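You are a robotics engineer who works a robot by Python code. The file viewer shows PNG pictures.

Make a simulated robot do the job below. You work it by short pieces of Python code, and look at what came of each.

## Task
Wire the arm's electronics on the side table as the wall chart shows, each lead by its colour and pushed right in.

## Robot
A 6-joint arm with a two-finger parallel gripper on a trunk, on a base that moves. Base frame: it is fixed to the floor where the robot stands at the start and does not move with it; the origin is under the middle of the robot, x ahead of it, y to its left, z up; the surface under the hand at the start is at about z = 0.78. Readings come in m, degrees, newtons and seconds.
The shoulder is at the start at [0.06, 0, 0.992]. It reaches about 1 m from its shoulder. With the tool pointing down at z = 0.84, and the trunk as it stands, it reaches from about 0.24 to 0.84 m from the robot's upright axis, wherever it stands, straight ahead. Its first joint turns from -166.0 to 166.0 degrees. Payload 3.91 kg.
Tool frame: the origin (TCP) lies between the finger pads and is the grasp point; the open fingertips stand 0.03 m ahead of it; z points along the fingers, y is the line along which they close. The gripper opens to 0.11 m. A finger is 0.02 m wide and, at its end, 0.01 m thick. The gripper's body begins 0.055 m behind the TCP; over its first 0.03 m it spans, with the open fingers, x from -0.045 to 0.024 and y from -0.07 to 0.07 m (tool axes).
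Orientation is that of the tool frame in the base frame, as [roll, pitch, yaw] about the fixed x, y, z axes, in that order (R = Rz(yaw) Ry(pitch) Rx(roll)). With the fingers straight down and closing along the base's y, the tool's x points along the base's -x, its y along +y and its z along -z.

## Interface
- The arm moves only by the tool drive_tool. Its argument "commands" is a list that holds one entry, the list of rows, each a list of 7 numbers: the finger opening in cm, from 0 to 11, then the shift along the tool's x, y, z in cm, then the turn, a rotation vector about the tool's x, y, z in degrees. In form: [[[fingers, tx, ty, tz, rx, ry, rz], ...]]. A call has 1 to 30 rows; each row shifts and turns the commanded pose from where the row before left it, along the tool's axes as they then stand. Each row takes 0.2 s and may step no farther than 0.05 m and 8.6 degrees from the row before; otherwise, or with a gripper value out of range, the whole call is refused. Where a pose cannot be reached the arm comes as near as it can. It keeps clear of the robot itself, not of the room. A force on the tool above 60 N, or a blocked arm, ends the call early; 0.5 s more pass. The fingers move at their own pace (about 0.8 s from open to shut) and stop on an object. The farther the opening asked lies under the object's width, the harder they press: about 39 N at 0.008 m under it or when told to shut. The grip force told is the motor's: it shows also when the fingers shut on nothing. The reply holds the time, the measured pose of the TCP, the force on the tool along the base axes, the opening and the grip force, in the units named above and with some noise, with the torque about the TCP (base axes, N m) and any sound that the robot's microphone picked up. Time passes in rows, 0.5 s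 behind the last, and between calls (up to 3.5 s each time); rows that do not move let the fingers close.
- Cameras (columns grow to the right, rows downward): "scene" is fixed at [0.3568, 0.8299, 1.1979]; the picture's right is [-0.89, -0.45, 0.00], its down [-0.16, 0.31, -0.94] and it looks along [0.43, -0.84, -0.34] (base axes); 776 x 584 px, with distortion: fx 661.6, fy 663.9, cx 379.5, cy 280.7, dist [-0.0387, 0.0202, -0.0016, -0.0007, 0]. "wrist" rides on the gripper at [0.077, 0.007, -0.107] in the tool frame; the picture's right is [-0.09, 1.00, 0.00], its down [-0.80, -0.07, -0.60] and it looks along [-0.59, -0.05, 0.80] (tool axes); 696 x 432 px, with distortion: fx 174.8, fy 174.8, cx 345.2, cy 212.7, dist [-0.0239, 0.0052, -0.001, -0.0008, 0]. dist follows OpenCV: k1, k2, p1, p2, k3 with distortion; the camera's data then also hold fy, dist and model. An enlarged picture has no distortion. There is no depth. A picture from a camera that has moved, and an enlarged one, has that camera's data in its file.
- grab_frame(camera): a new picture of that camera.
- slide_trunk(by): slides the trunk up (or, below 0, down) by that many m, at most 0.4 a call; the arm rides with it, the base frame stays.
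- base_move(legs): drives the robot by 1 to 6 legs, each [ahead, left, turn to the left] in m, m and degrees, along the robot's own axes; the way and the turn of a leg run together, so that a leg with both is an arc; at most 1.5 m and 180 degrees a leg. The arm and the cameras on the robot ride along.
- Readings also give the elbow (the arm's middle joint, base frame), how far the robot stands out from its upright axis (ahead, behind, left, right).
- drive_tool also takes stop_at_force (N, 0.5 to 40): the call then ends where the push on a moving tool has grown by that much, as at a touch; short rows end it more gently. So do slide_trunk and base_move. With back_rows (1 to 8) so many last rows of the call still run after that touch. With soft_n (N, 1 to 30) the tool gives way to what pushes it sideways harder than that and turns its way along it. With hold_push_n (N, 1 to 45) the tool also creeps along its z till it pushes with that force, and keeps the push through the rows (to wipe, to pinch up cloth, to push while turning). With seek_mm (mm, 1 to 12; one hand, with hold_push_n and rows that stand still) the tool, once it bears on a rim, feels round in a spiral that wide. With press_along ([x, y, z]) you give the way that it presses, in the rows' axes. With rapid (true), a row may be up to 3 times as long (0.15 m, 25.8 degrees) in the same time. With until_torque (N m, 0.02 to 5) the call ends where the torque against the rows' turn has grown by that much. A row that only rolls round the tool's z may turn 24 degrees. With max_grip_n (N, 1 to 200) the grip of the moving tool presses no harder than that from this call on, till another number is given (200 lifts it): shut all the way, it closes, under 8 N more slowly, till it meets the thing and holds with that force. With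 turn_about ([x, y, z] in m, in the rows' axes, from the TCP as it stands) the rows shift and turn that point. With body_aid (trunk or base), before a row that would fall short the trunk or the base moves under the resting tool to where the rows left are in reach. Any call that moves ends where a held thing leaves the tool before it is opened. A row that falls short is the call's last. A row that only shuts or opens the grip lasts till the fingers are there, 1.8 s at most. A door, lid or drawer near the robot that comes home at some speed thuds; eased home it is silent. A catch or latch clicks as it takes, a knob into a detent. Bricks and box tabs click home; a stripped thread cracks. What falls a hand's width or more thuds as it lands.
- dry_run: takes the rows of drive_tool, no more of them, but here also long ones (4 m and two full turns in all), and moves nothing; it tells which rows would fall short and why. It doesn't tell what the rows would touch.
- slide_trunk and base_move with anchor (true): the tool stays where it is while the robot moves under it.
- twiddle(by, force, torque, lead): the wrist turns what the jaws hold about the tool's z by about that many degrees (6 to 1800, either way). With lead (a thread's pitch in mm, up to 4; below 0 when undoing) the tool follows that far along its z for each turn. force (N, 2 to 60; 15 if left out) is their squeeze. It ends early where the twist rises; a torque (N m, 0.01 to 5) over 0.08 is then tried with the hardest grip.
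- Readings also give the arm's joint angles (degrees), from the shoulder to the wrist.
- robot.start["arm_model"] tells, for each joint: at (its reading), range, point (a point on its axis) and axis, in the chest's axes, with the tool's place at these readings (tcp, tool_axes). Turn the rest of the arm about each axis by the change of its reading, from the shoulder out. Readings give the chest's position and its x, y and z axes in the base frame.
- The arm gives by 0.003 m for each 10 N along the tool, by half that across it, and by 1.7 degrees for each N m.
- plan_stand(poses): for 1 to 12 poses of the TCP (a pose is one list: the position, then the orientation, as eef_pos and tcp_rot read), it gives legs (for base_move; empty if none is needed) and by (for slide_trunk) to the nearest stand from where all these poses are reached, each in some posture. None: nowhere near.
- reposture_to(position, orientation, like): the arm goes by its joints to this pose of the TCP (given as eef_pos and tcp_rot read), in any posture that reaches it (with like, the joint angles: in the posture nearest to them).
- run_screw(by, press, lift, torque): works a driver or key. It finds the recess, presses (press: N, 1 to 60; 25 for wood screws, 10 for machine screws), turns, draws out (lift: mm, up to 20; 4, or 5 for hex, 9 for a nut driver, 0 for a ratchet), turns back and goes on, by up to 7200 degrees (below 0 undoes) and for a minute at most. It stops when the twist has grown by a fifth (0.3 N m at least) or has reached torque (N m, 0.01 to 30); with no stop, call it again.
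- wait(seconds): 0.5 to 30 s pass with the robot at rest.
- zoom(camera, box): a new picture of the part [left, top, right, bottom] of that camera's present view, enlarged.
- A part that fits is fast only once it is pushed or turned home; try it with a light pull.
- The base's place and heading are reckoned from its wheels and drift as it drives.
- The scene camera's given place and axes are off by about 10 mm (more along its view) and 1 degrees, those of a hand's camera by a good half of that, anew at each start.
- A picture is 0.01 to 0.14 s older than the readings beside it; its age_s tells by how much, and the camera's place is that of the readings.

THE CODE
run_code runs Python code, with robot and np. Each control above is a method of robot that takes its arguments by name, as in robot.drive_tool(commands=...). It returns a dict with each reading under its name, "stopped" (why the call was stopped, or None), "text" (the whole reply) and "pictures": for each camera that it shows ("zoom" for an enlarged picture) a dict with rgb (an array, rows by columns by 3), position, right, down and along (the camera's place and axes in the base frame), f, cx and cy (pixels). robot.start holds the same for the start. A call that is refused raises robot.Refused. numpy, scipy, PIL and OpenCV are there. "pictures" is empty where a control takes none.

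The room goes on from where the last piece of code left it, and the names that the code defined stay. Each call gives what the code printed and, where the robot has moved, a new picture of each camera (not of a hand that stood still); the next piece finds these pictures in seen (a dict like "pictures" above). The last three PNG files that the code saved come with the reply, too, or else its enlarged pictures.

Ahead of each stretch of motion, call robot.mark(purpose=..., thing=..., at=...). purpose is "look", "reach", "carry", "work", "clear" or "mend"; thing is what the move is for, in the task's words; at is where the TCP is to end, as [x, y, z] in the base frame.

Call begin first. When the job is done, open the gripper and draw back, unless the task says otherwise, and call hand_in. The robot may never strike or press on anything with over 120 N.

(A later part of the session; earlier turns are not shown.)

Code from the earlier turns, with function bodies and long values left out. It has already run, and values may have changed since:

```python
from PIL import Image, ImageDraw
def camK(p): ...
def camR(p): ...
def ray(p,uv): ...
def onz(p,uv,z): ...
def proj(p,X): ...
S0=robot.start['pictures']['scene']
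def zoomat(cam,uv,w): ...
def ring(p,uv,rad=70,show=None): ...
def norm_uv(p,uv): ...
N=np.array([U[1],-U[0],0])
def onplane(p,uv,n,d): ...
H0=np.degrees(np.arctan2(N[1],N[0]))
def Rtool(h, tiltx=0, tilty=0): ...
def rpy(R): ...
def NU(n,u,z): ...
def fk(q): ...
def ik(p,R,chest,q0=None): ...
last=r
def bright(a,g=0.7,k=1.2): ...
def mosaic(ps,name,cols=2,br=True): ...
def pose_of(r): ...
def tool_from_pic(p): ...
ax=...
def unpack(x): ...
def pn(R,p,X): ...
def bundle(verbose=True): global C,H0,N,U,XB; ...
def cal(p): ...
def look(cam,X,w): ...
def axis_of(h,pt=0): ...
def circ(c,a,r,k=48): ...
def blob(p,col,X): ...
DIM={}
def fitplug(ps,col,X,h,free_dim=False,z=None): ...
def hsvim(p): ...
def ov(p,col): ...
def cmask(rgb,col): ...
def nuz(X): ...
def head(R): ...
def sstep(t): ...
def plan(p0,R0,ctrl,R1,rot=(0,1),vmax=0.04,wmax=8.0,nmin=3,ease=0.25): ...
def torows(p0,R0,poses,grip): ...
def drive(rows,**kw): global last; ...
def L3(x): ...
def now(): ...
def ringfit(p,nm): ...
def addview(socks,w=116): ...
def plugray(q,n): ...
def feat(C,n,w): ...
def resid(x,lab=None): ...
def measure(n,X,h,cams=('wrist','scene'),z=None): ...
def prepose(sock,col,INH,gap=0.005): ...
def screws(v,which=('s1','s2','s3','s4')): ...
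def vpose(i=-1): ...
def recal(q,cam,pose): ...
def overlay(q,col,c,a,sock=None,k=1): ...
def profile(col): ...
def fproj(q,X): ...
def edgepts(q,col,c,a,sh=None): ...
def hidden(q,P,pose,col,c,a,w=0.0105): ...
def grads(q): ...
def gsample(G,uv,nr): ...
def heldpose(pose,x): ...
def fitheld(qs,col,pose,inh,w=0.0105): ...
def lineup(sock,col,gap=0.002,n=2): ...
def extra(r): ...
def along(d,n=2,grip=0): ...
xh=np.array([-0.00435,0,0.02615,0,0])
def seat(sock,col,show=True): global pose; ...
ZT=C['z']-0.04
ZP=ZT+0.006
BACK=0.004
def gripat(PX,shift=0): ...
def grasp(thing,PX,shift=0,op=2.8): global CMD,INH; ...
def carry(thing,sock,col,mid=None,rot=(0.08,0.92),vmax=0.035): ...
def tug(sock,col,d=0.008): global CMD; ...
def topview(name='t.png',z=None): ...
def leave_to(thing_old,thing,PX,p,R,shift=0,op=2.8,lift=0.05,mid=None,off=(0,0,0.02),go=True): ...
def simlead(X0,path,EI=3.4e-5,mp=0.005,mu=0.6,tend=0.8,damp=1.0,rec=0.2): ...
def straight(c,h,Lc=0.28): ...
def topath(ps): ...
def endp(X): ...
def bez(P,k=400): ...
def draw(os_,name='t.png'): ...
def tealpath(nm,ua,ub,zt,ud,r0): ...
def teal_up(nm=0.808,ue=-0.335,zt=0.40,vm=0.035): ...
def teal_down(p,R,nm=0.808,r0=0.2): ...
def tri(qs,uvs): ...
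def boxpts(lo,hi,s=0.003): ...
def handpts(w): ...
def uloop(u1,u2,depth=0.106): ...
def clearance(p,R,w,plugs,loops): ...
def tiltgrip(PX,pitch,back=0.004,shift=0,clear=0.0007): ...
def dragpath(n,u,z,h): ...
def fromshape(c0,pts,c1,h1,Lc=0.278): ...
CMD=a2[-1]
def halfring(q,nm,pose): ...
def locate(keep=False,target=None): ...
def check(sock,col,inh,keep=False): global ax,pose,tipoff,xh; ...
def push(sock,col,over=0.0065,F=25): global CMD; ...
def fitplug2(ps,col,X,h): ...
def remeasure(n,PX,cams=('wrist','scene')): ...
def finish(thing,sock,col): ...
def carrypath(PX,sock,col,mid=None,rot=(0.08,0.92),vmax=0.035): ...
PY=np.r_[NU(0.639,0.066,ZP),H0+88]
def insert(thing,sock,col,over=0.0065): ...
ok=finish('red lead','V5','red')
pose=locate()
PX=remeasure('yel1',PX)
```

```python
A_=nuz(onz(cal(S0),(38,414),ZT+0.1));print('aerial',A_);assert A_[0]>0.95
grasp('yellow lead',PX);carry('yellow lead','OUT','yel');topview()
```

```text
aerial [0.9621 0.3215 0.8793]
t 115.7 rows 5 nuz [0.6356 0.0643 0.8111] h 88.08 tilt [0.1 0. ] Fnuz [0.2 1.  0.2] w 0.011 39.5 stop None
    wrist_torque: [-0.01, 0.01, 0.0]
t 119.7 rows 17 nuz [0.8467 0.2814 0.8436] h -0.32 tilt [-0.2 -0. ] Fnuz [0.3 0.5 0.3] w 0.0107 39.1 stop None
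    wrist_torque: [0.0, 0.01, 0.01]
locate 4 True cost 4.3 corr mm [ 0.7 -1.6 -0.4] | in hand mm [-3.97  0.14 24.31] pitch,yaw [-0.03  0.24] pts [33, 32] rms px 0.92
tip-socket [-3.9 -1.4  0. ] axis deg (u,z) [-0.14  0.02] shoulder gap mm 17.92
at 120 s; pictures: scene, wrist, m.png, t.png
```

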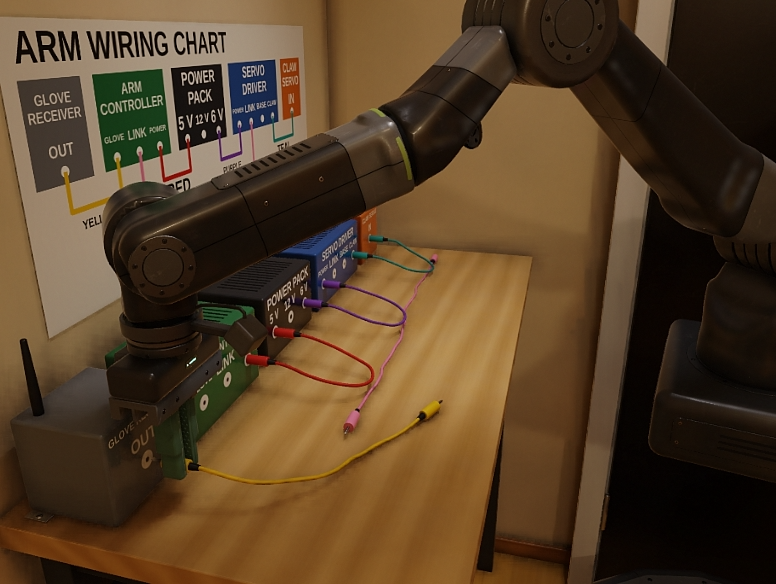

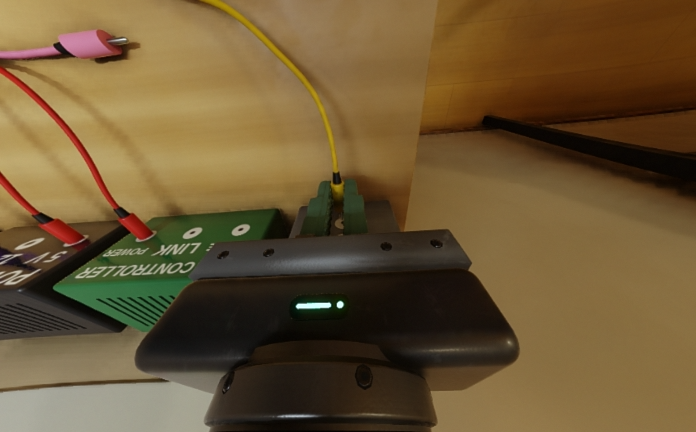

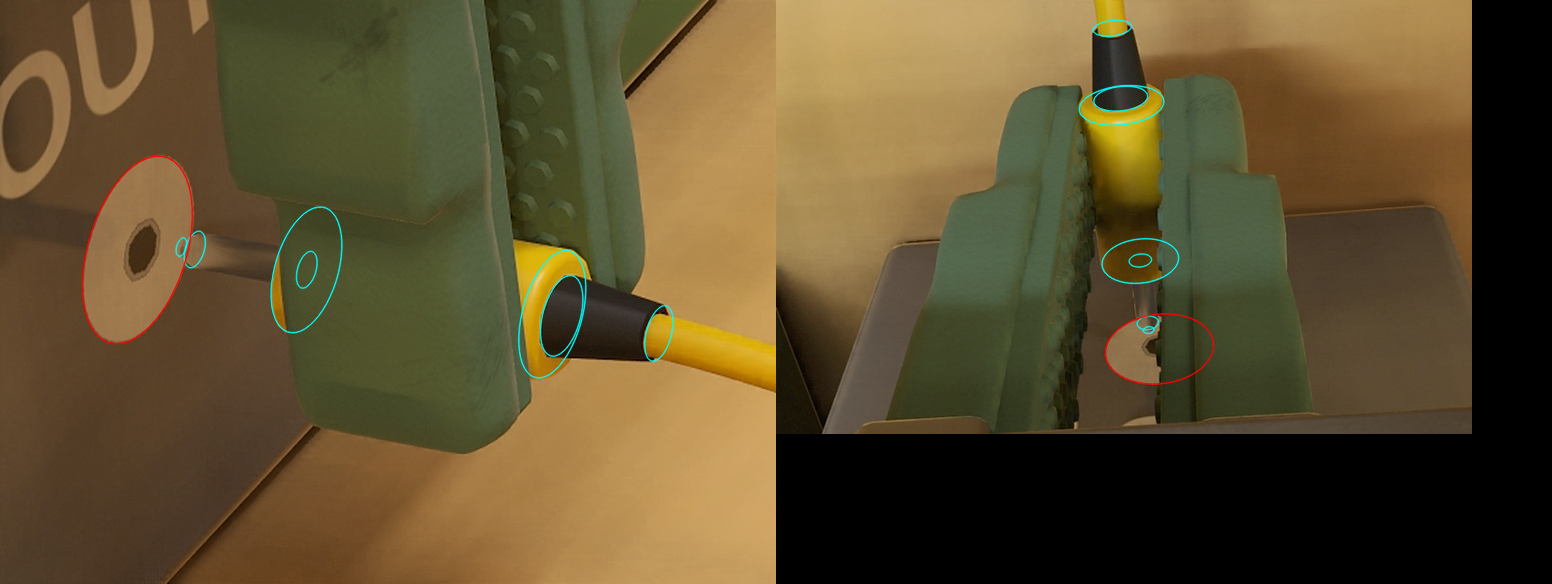

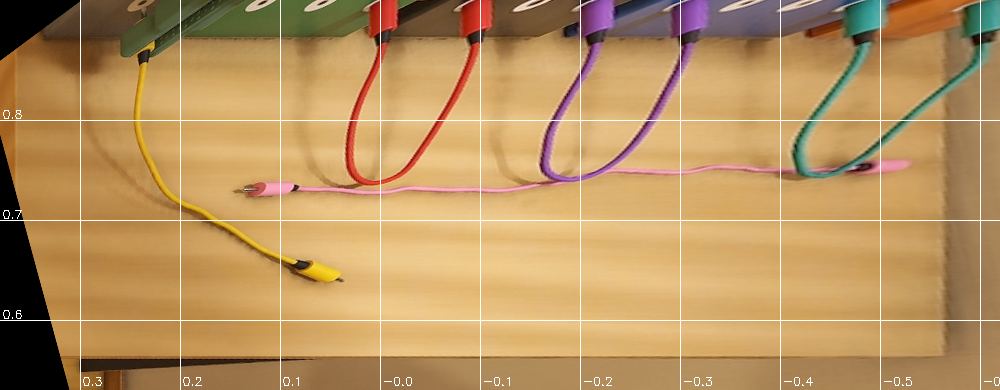

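```python
ok=finish('yellow lead','OUT','yel');print(ok)
PX=remeasure('yel2',np.r_[NU(0.65,0.075,ZP),H0-118],cams=('scene',))
print(np.round(ik(gripat(PX),Rtool(PX[3]),np.array(last['chest position']),[-39,42,0,103,0,34,137])[0]))
```

```text
t 120.4 rows 2 nuz [0.8497 0.2836 0.846 ] h -0.32 tilt [-0.2 -0. ] Fnuz [ 1.3 -0.4 -0.1] w 0.0107 39.3 stop None
locate 4 True cost 3.0 corr mm [ 0.4 -1.5  0.5] | in hand mm [-3.97  0.13 24.3 ] pitch,yaw [-0.07  0.19] pts [34, 33] rms px 0.92
tip-socket [-2.6 -0.7  0.6] axis deg (u,z) [-0.19  0.01] shoulder gap mm 16.59
t 122.4 rows 9 nuz [0.8658 0.2842 0.8451] h 0.08 tilt [-0.1  0.7] Fnuz [-16.8  -3.2   1.7] w 0.0107 38.6 stop None
    wrist_torque: [-0.11, 0.25, -0.06] ; heard: snap
locate 2 False cost 1.1 corr mm [-0.  -0.8 -0.1] | shoulder-socket mm [-0.2  0.5  0.5]
t 123.1 rows 2 nuz [0.8654 0.284  0.8447] h 0.08 tilt [-0.2 -0.1] Fnuz [3.  1.4 0.2] w 0.0107 39.1 stop None
    wrist_torque: [0.06, -0.07, 0.01]
locate 2 False cost 6.4 corr mm [-0.6 -2.1  1.1] | shoulder-socket mm [0.1 0.1 0.1]
True
yel2 [0.6519 0.0792 0.7853] h -116.3 pitch 0.0 err 0.36
[-45.  44.   0. 101.  -0.  36. 150.]
at 123 s; pictures: scene, wrist, m.png, p.png
```

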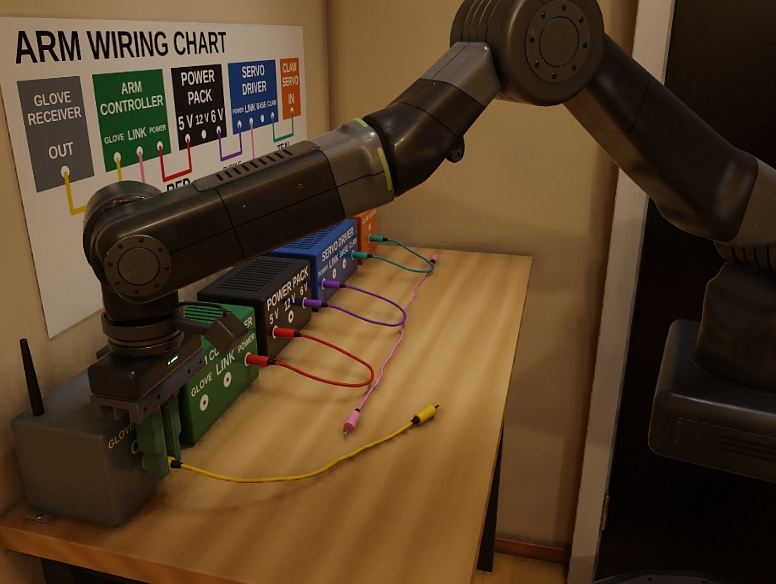

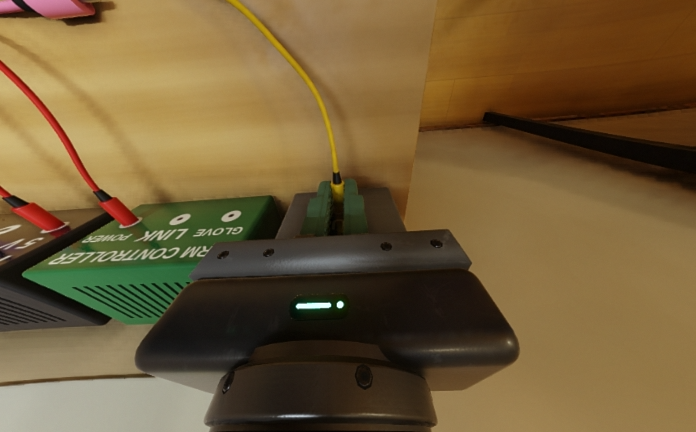

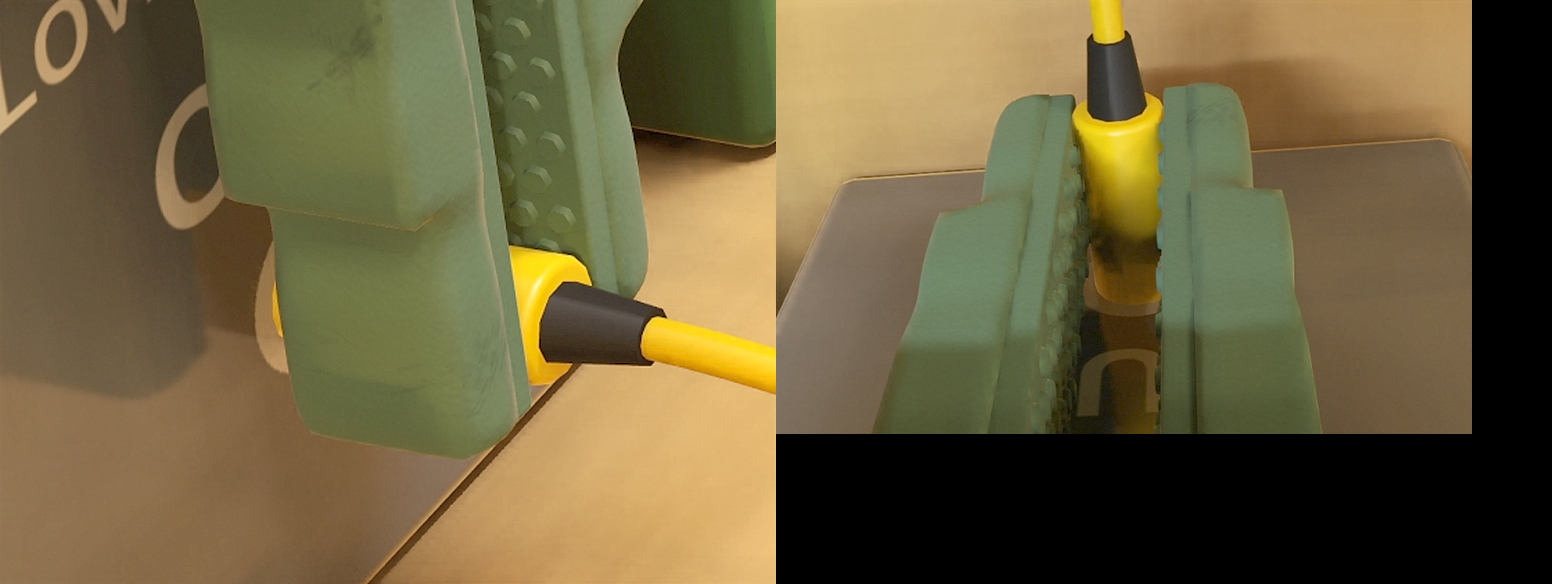

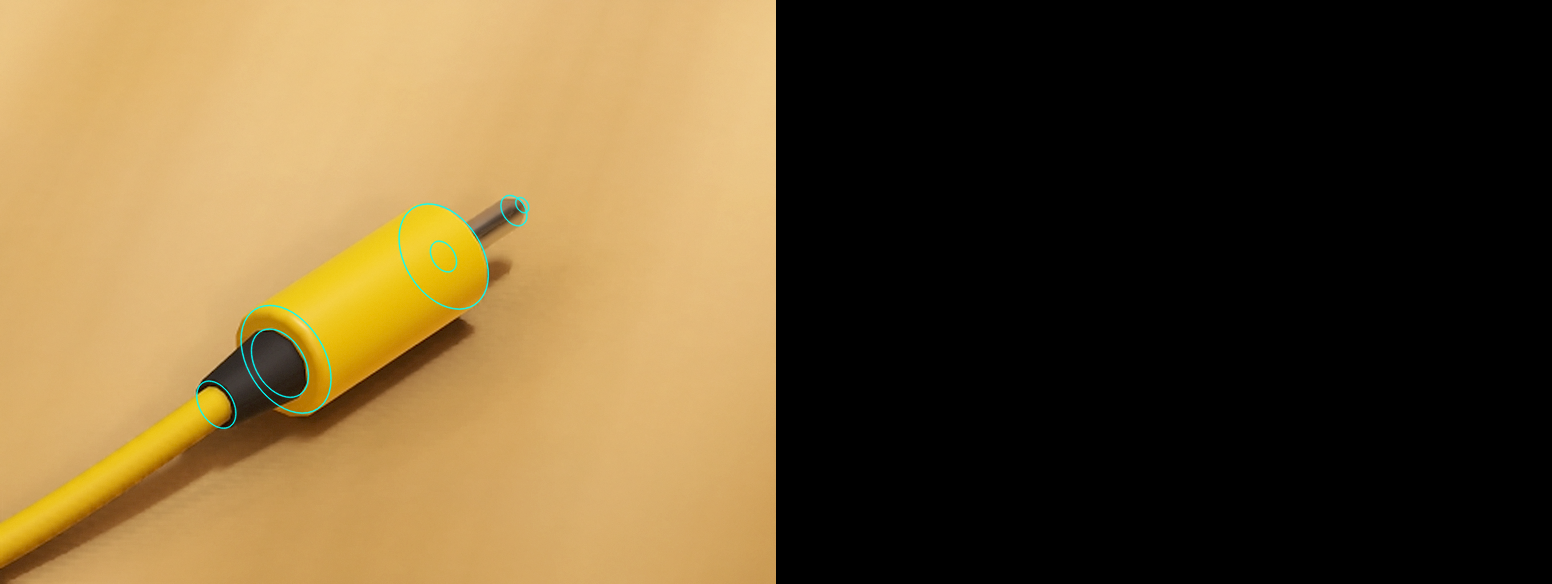

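```python
r=leave_to('yellow lead','yellow lead',PX,*CMD,op=2.8)
pose=locate();print(nuz(pose[0]));PX=remeasure('yel2',PX)
```

```text
t 124.0 rows 1 nuz [0.863  0.2842 0.8436] h 0.08 tilt [-0.2 -0.1] Fnuz [ 0.5  0.2 -0.2] w 0.0278 0.0 stop None
t 128.2 rows 19 nuz [0.654  0.0835 0.8309] h -115.82 tilt [ 0.1 -0.1] Fnuz [0.4 0.1 1.3] w 0.0278 0.1 stop None
    wrist_torque: [0.01, -0.02, 0.01]
aim [0.6537 0.0827 0.8305]
locate 3 False cost 1.3 corr mm [ 0.3 -0.8  0.1] | [0.6548 0.0826 0.8309]
yel2 [0.6517 0.0808 0.7863] h -115.7 pitch -1.3 err 0.23
at 128 s; pictures: scene, wrist, p.png
```

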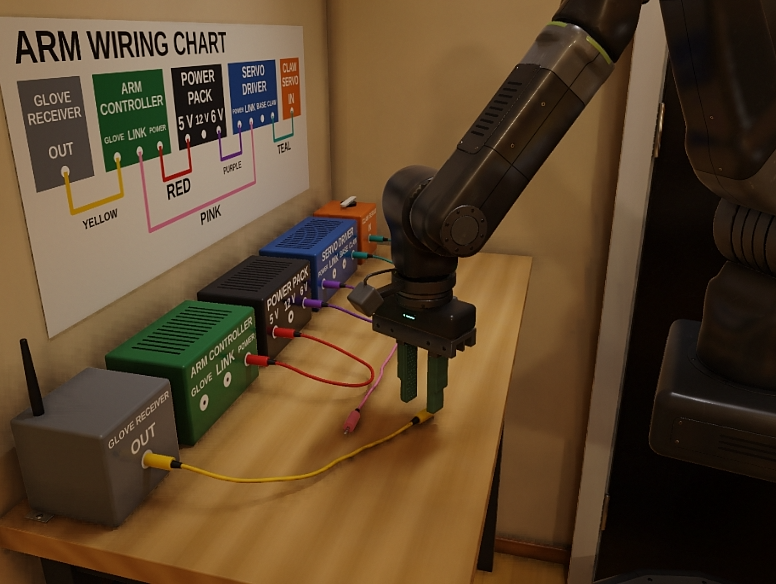

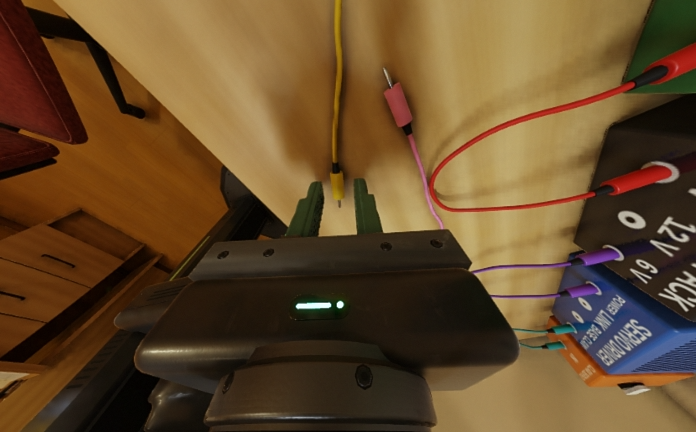

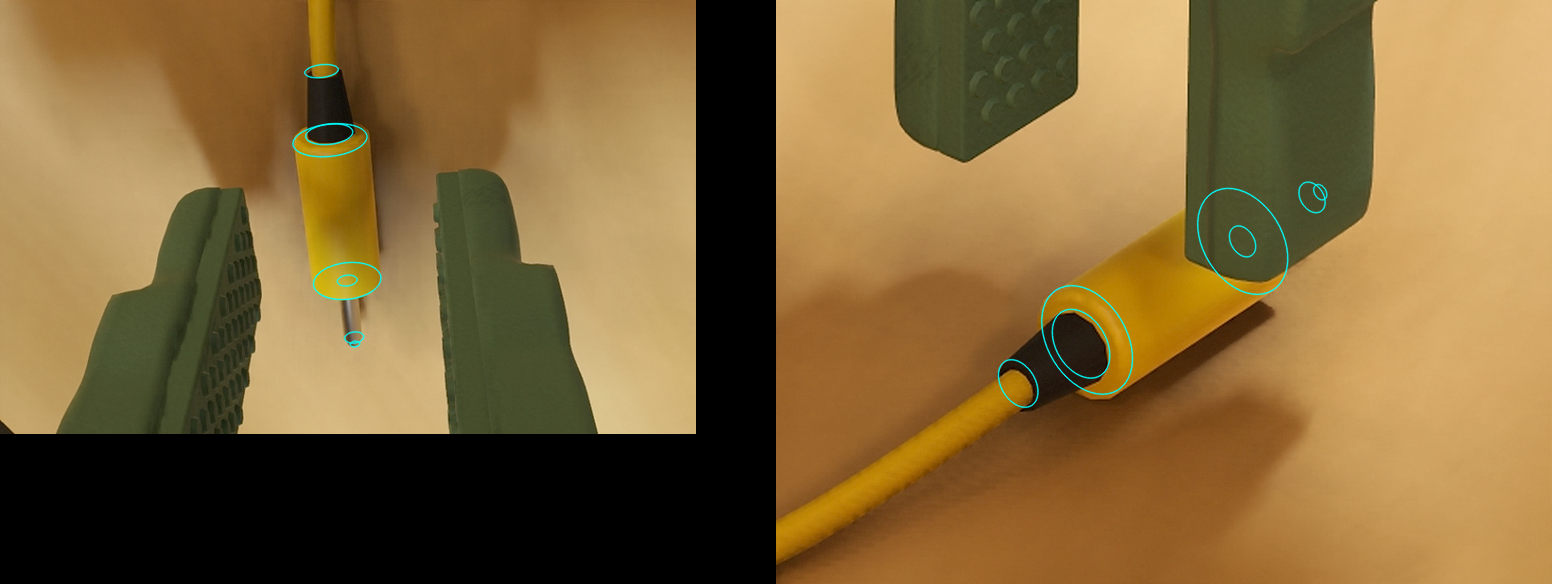

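```python
grasp('yellow lead',PX);carry('yellow lead','GLOVE','yel',mid=[NU(0.72,0.145,ZT+0.085)]);topview()
```

```text
t 130.0 rows 5 nuz [0.6532 0.0849 0.8111] h -115.72 tilt [-0.1  0. ] Fnuz [-0.2  0.5 -0.1] w 0.0109 39.1 stop None
    wrist_torque: [0.01, 0.01, 0.01]
t 134.2 rows 19 nuz [0.8466 0.1721 0.8466] h -0.72 tilt [ 0.1 -0.4] Fnuz [-0.1 -0.9  0. ] w 0.0109 39.6 stop None
    wrist_torque: [0.05, -0.02, 0.0]
locate 3 True cost 7.6 corr mm [-0.4 -2.6 -0.3] | in hand mm [-5.47  0.01 25.53] pitch,yaw [-1.21 -0.17] pts [37, 32] rms px 1.26
tip-socket [-2.  -1.2  1.3] axis deg (u,z) [-0.9  -0.81] shoulder gap mm 15.99
at 134 s; pictures: scene, wrist, m.png, t.png
```

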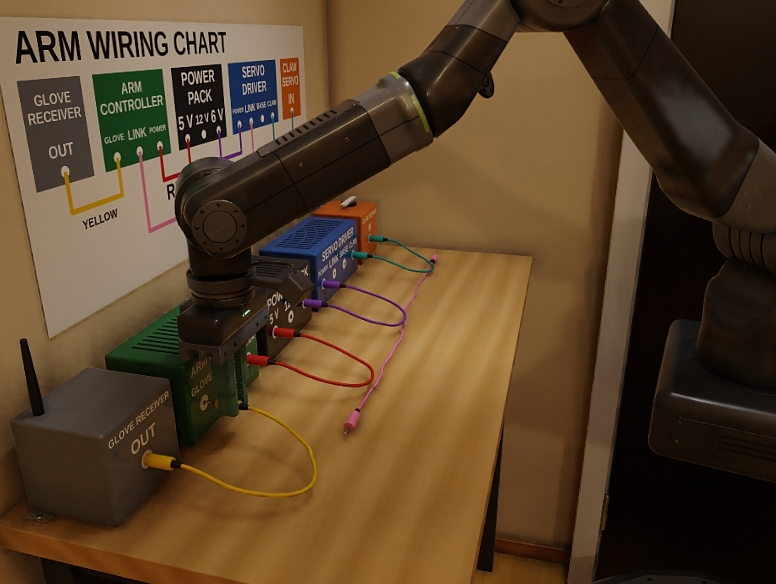

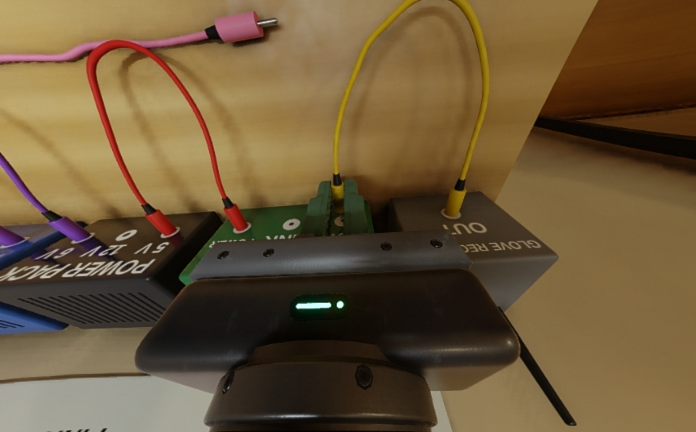

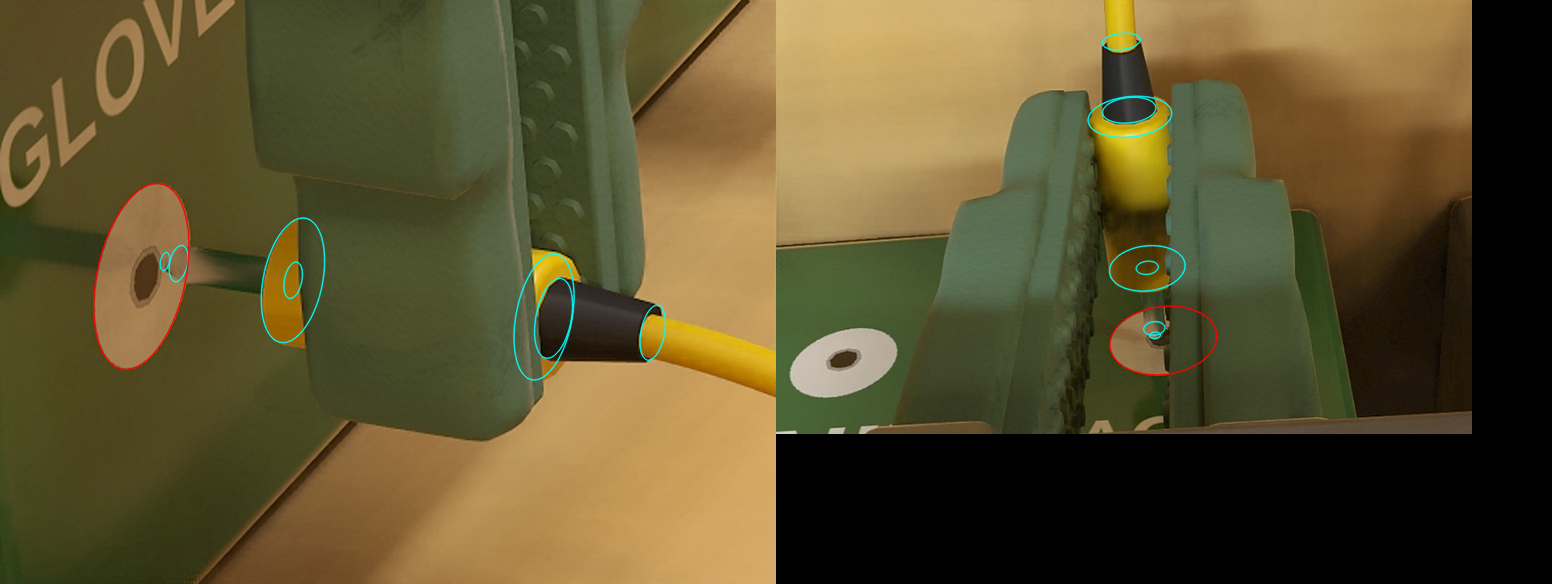

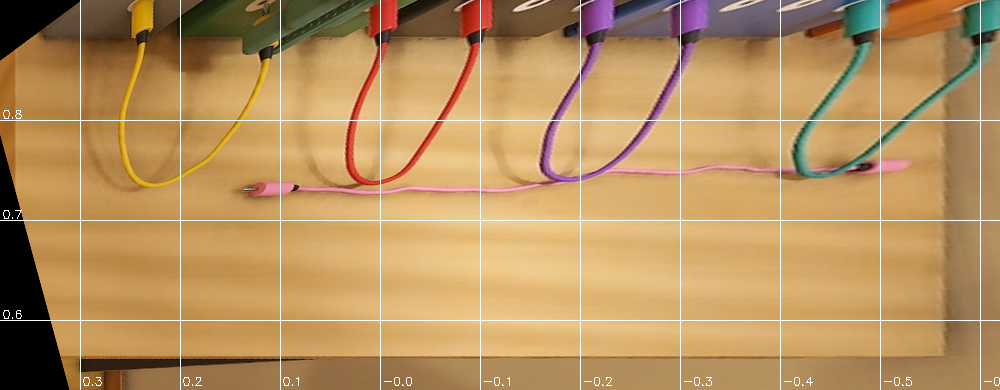

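```python
def insert(thing,sock,col,over=0.0065):
    gap=min(0.0025,-tipoff@N);rows,p1=lineup(sock,col,gap=gap)
    robot.mark(purpose='work',thing=thing,at=L3(p1+N*(gap+DIM[col][2])))
    latn=lambda:np.linalg.norm(tipoff-N*(tipoff@N))
    if latn()>0.001 or np.degrees(np.arccos(ax@N))>1.2:
        r=drive(rows);check(sock,col,xh)
        if latn()>0.0016: print('NOT ALIGNED');return
    r=push(sock,col,over);return seat(sock,col)
ok=finish('yellow lead','GLOVE','yel');print(ok)
PX=remeasure('pink1',np.r_[NU(0.731,0.113,ZP),H0+92],cams=('scene',))
mosaic([look('scene',NU(0.75,-0.44,ZT+0.01),70),look('scene',NU(0.74,-0.17,ZT+0.01),70)],'s.png')
```

```text
t 134.9 rows 2 nuz [0.8458 0.1739 0.8445] h 0.38 tilt [ 0.2 -0.9] Fnuz [-0.3  0.7  0.1] w 0.0109 39.2 stop None
locate 3 True cost 4.2 corr mm [-0.4 -1.2  0.2] | in hand mm [-5.62  0.13 25.43] pitch,yaw [-0.8   0.17] pts [39, 33] rms px 1.15
tip-socket [-2.5  0.3  0. ] axis deg (u,z) [0.44 0.1 ] shoulder gap mm 16.45
t 136.9 rows 9 nuz [0.8631 0.1734 0.8448] h 0.58 tilt [ 0.3 -0.3] Fnuz [-14.7   0.5   3.8] w 0.0109 39.4 stop None
    wrist_torque: [-0.07, 0.21, -0.04] ; heard: snap
locate 2 False cost 3.2 corr mm [-0.1 -1.7 -0.1] | shoulder-socket mm [-0.2  0.1  0.3]
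t 137.6 rows 2 nuz [0.8627 0.1734 0.8443] h 0.38 tilt [ 0.1 -1.2] Fnuz [5.8 0.6 1.1] w 0.0109 38.8 stop None
    wrist_torque: [0.0, -0.15, -0.05]
locate 2 False cost 0.8 corr mm [-0.5 -0.7  0.1] | shoulder-socket mm [ 0. -0. -0.]
True
pink1 [0.7299 0.114  0.7853] h 91.7 pitch 0.0 err 0.17
at 138 s; pictures: scene, wrist, m.png, p.png, s.png
```

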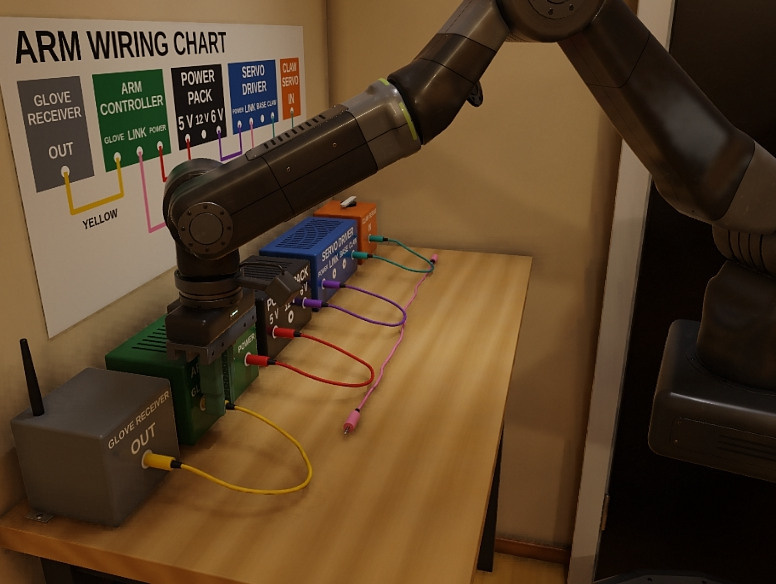

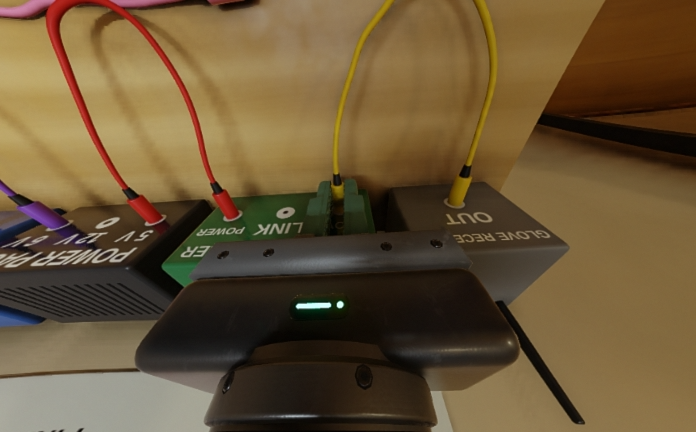

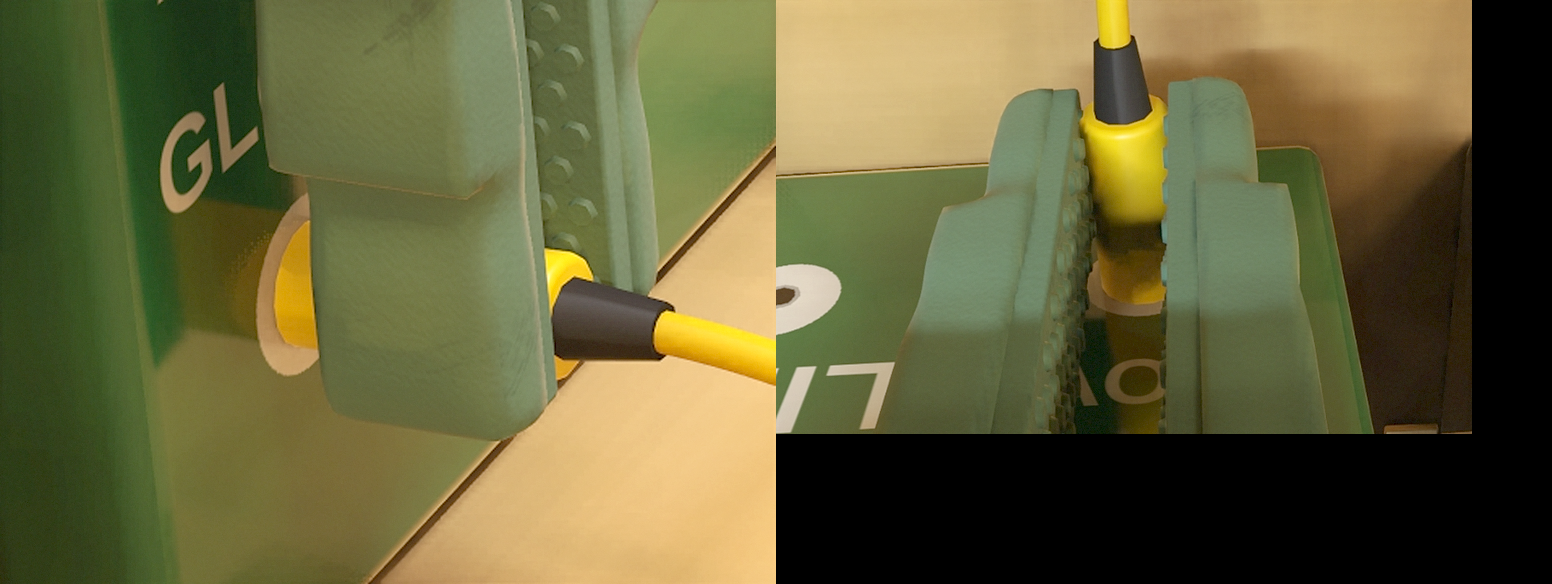

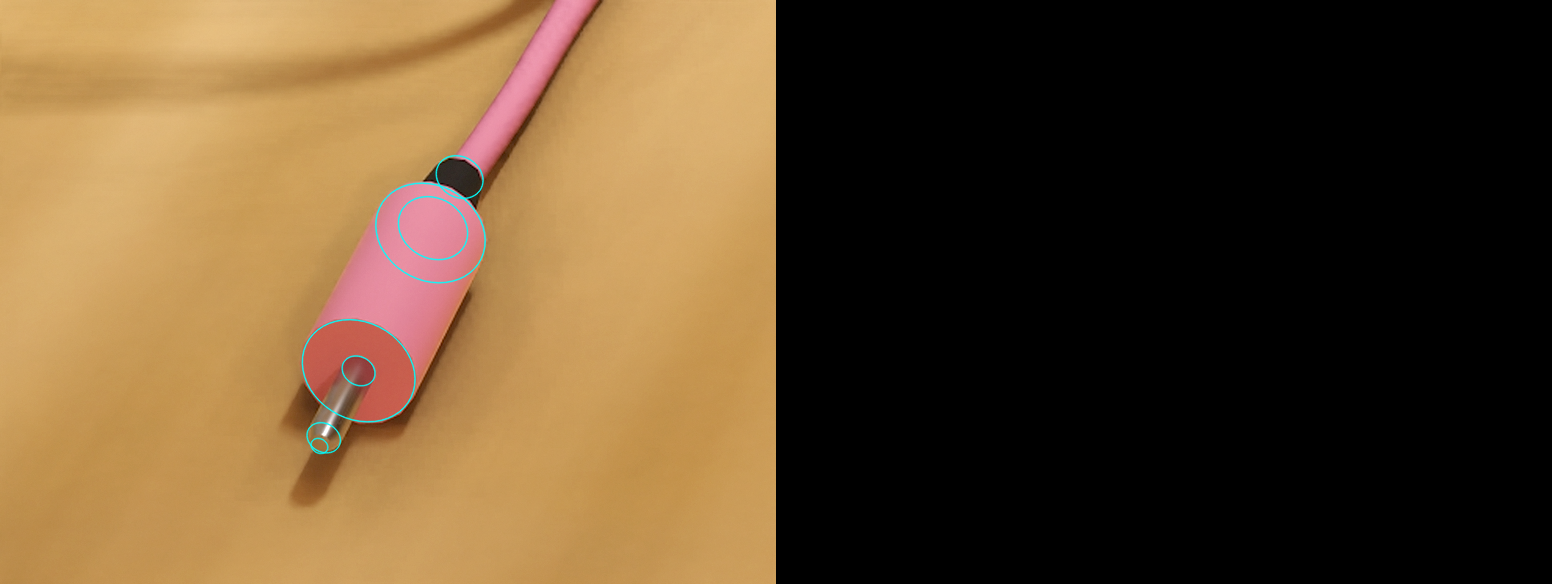

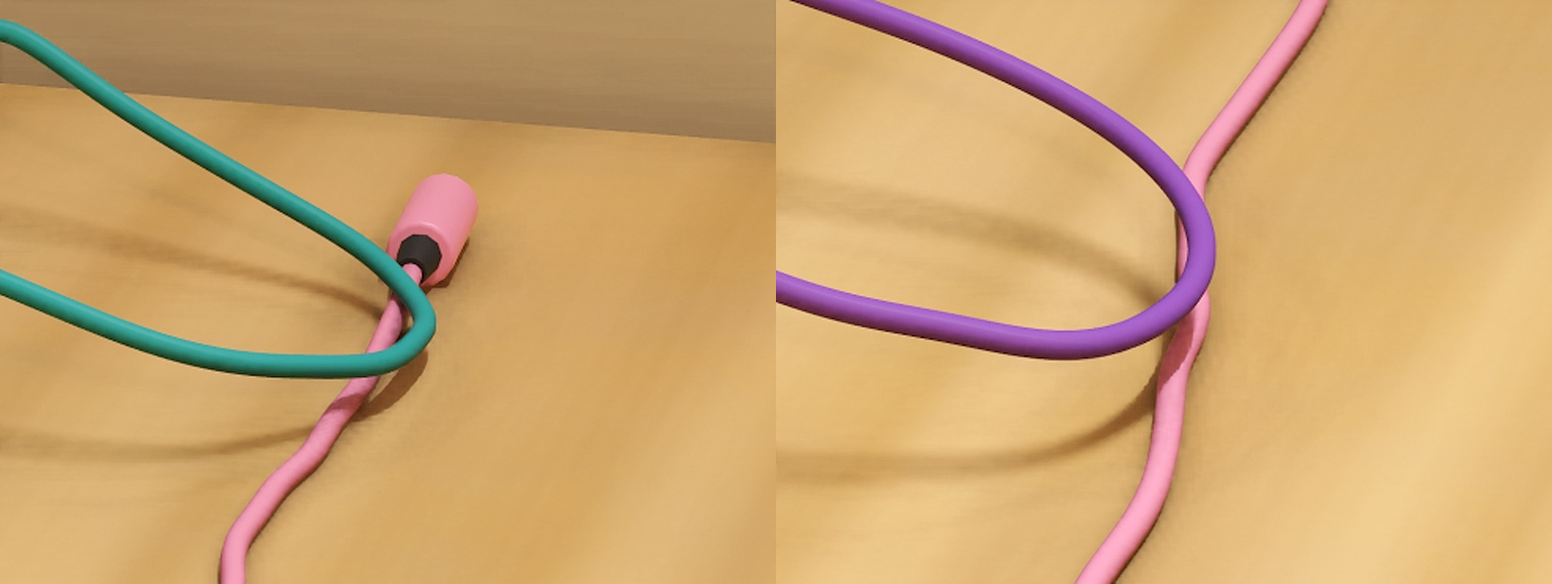

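```python
PP1=PX;PP2=remeasure('pink2',np.r_[NU(0.754,-0.485,ZP),H0-90],cams=('scene',))
def pink2path(PX):
    p=gripat(PX);R=Rtool(PX[3]);pg,Rg=prepose('SLINK','pin',np.array([-BACK,0,0.0252]),gap=0.0055)
    return [(p,R)]+plan(p,R,[p+NU(-0.015,-0.003,0.012),p+NU(-0.075,0,0.015),NU(0.68,-0.40,ZT+0.09),NU(0.76,-0.27,ZT+0.085),pg-N*0.04,pg],Rtool(H0-0.3),rot=(0.1,0.92),vmax=0.035)
os_=[]
ps=pink2path(PP2);ps+=[(ps[-1][0]+N*0.01,ps[-1][1]),(ps[-1][0]+N*0.02,ps[-1][1])]
print(np.array([np.r_[c,h] for c,h in topath(ps)]))
for mu in (0.15,0.35,0.22):
    o=simlead(straight(*topath(ps)[0],.55),topath(ps),1.3e-4,.005,mu);print('pink2 first',mu,endp(o[-1]),o[:,:,0].min())
os_.append(o)
ps=carrypath(PP1,'ALINK','pin')
o=simlead(straight(*topath(ps)[0],.55),topath(ps),1.3e-4,.005,.22);print('pink1 first',endp(o[-1]));os_.append(o)
draw(os_)
```

```text
pink2 [ 0.7513 -0.4876  0.7853] h -87.1 pitch 0.0 err 0.41
[[  0.7513  -0.4876   0.006  -87.135 ]
 [  0.7466  -0.488    0.0088 -87.135 ]
 [  0.7317  -0.4852   0.0151 -87.135 ]
 [  0.7149  -0.4692   0.0246 -84.0109]
 [  0.7092  -0.446    0.0328 -77.2768]
 [  0.7105  -0.4248   0.0384 -70.1284]
 [  0.7147  -0.4056   0.0424 -62.8404]
 [  0.7207  -0.3878   0.0453 -55.493 ]
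 [  0.7278  -0.3711   0.0474 -48.119 ]
 [  0.7361  -0.3549   0.0489 -40.7364]
 [  0.7455  -0.3392   0.0497 -33.3595]
 [  0.7563  -0.3236   0.0499 -26.0052]
 [  0.769   -0.3082   0.0494 -18.7018]
 [  0.7845  -0.293    0.048  -11.5153]
 [  0.8047  -0.2787   0.0451  -4.6566]
 [  0.8275  -0.2703   0.0416  -0.3   ]
 [  0.8438  -0.2687   0.0399  -0.3   ]
 [  0.8493  -0.2687   0.0397  -0.3   ]
 [  0.8593  -0.2687   0.0397  -0.3   ]
 [  0.8693  -0.2687   0.0397  -0.3   ]]
pink2 first 0.15 (array([0.726, 0.208, 0.006]), 81) 0.6607845962927085
pink2 first 0.35 (array([0.714, 0.141, 0.006]), 144) 0.6761920120671286
pink2 first 0.22 (array([0.712, 0.162, 0.006]), 135) 0.6659185610247201
pink1 first (array([ 0.745, -0.411,  0.006]), -87)
at 138 s; pictures: p.png, t.png
```

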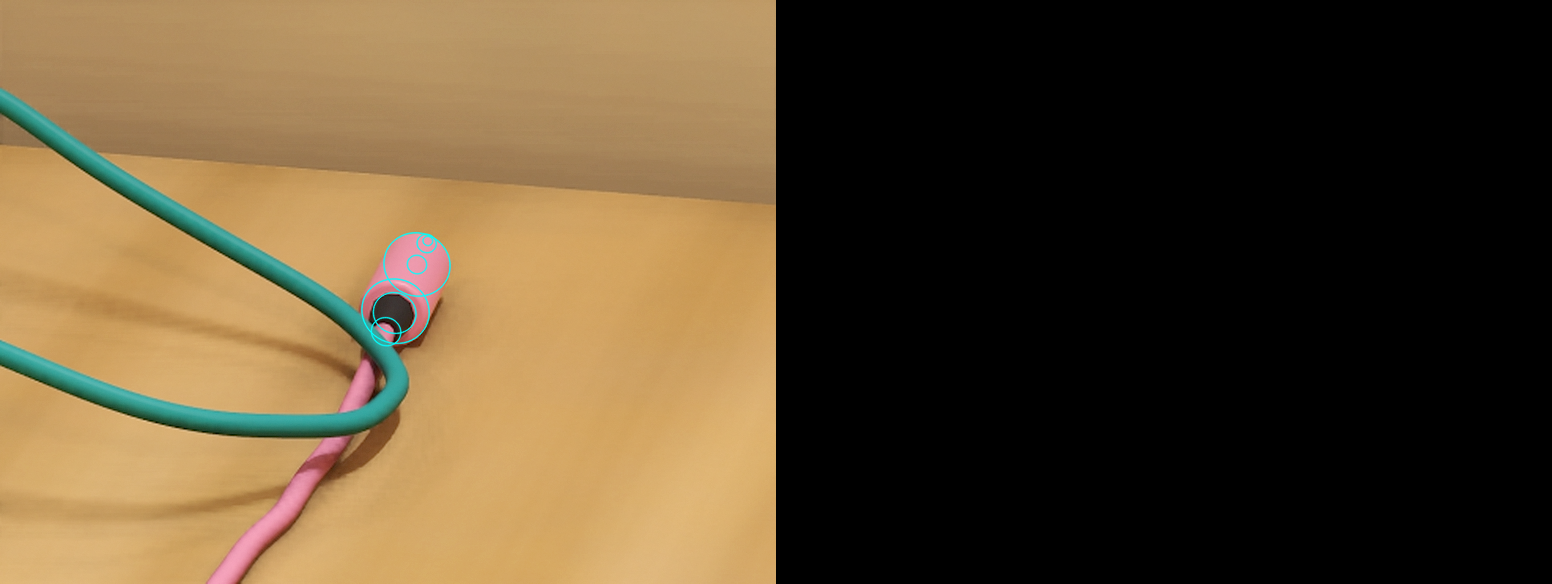

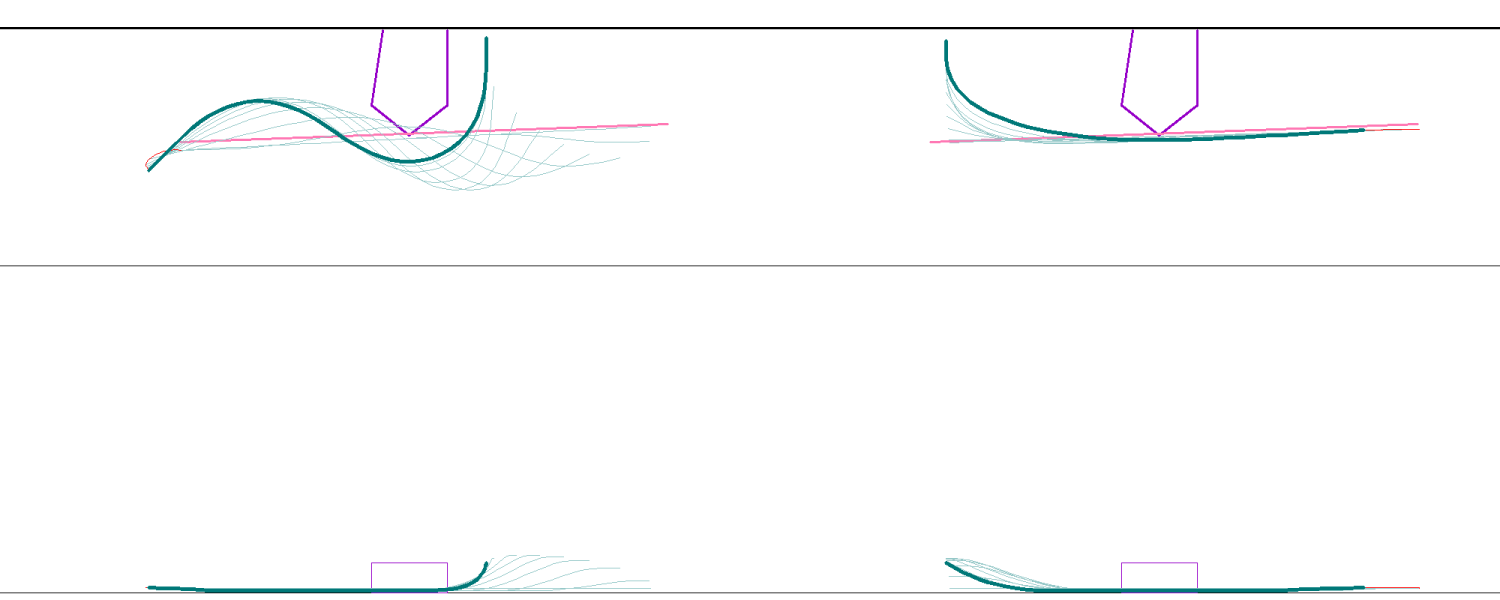

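```python
def gen(PX,sock,ctrl,rot):
    p=gripat(PX);R=Rtool(PX[3]);pg,Rg=prepose(sock,'pin',np.array([-BACK,0,0.0252]),gap=0.006)
    ps=[(p,R)]+plan(p,R,[p+c if k else c for c,k in ctrl]+[pg-N*0.04,pg],Rtool(H0-0.1),rot=rot,vmax=0.035)
    return ps
def ev(ps,lab):
    ps=ps+[(ps[-1][0]+N*0.01,ps[-1][1]),(ps[-1][0]+N*0.02,ps[-1][1])];s=''
    for mu in (0.15,0.4,0.22):
        o=simlead(straight(*topath(ps)[0],.55),topath(ps),1.3e-4,.005,mu);e=endp(o[-1]);s+=f' | {e[0][:2]} {e[1]}'
    print(lab,len(ps)-3,s,'min n',round(o[:,:,0].min(),3));return o
os_=[]
for n_,u_,rot in [(0.60,0.20,(0.05,0.6)),(0.60,0.28,(0.05,0.7)),(0.63,0.33,(0.2,0.8)),(0.56,0.22,(0.2,0.8)),(0.56,0.30,(0.2,0.8)),(0.66,0.36,(0.2,0.8))]:
    ps=gen(PP1,'ALINK',[(NU(-0.01,0.005,0.02),1),(NU((0.73+n_)/2-0.02,(0.11+u_)/2,ZT+0.07),0),(NU(n_,u_,ZT+0.09),0),(NU(0.70,(u_+0.12)/2,ZT+0.10),0),(NU(0.77,0.12,ZT+0.08),0)],rot)
    os_.append(ev(ps,('p1',n_,u_,rot)))
for n_,u_,rot in [(0.60,-0.42,(0.05,0.6)),(0.60,-0.42,(0.2,0.9)),(0.65,-0.42,(0.05,0.5))]:
    ps=gen(PP2,'SLINK',[(NU(-0.015,-0.003,0.012),1),(NU(-0.075,0,0.015),1),(NU(n_,u_,ZT+0.09),0),(NU(0.70,-0.30,ZT+0.09),0),(NU(0.77,-0.27,ZT+0.08),0)],rot)
    os_.append(ev(ps,('p2',n_,u_,rot)))
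draw([os_[i] for i in (1,2,4,6)])
```

```text
('p1', 0.6, 0.2, (0.05, 0.6)) 20  | [ 0.733 -0.341] -62 | [ 0.737 -0.362] -75 | [ 0.735 -0.35 ] -68 min n 0.579
('p1', 0.6, 0.28, (0.05, 0.7)) 21  | [ 0.725 -0.285] -48 | [ 0.728 -0.303] -75 | [ 0.726 -0.292] -57 min n 0.582
('p1', 0.63, 0.33, (0.2, 0.8)) 22  | [ 0.735 -0.276] -43 | [ 0.731 -0.281] -81 | [ 0.732 -0.276] -52 min n 0.596
('p1', 0.56, 0.22, (0.2, 0.8)) 21  | [ 0.739 -0.345] -64 | [ 0.738 -0.358] -76 | [ 0.738 -0.35 ] -70 min n 0.575
('p1', 0.56, 0.3, (0.2, 0.8)) 22  | [ 0.728 -0.279] -46 | [ 0.727 -0.29 ] -74 | [ 0.727 -0.283] -54 min n 0.57
('p1', 0.66, 0.36, (0.2, 0.8)) 22  | [ 0.739 -0.263] -39 | [ 0.732 -0.265] -85 | [ 0.734 -0.261] -47 min n 0.593
('p2', 0.6, -0.42, (0.05, 0.6)) 21  | [0.74 0.13] 40 | [0.721 0.111] 115 | [0.735 0.128] 52 min n 0.571
('p2', 0.6, -0.42, (0.2, 0.9)) 20  | [0.751 0.202] 66 | [0.721 0.114] 134 | [0.727 0.15 ] 128 min n 0.611
('p2', 0.65, -0.42, (0.05, 0.5)) 21  | [0.74 0.13] 41 | [0.721 0.111] 118 | [0.735 0.129] 53 min n 0.583
at 138 s; pictures: t.png
```

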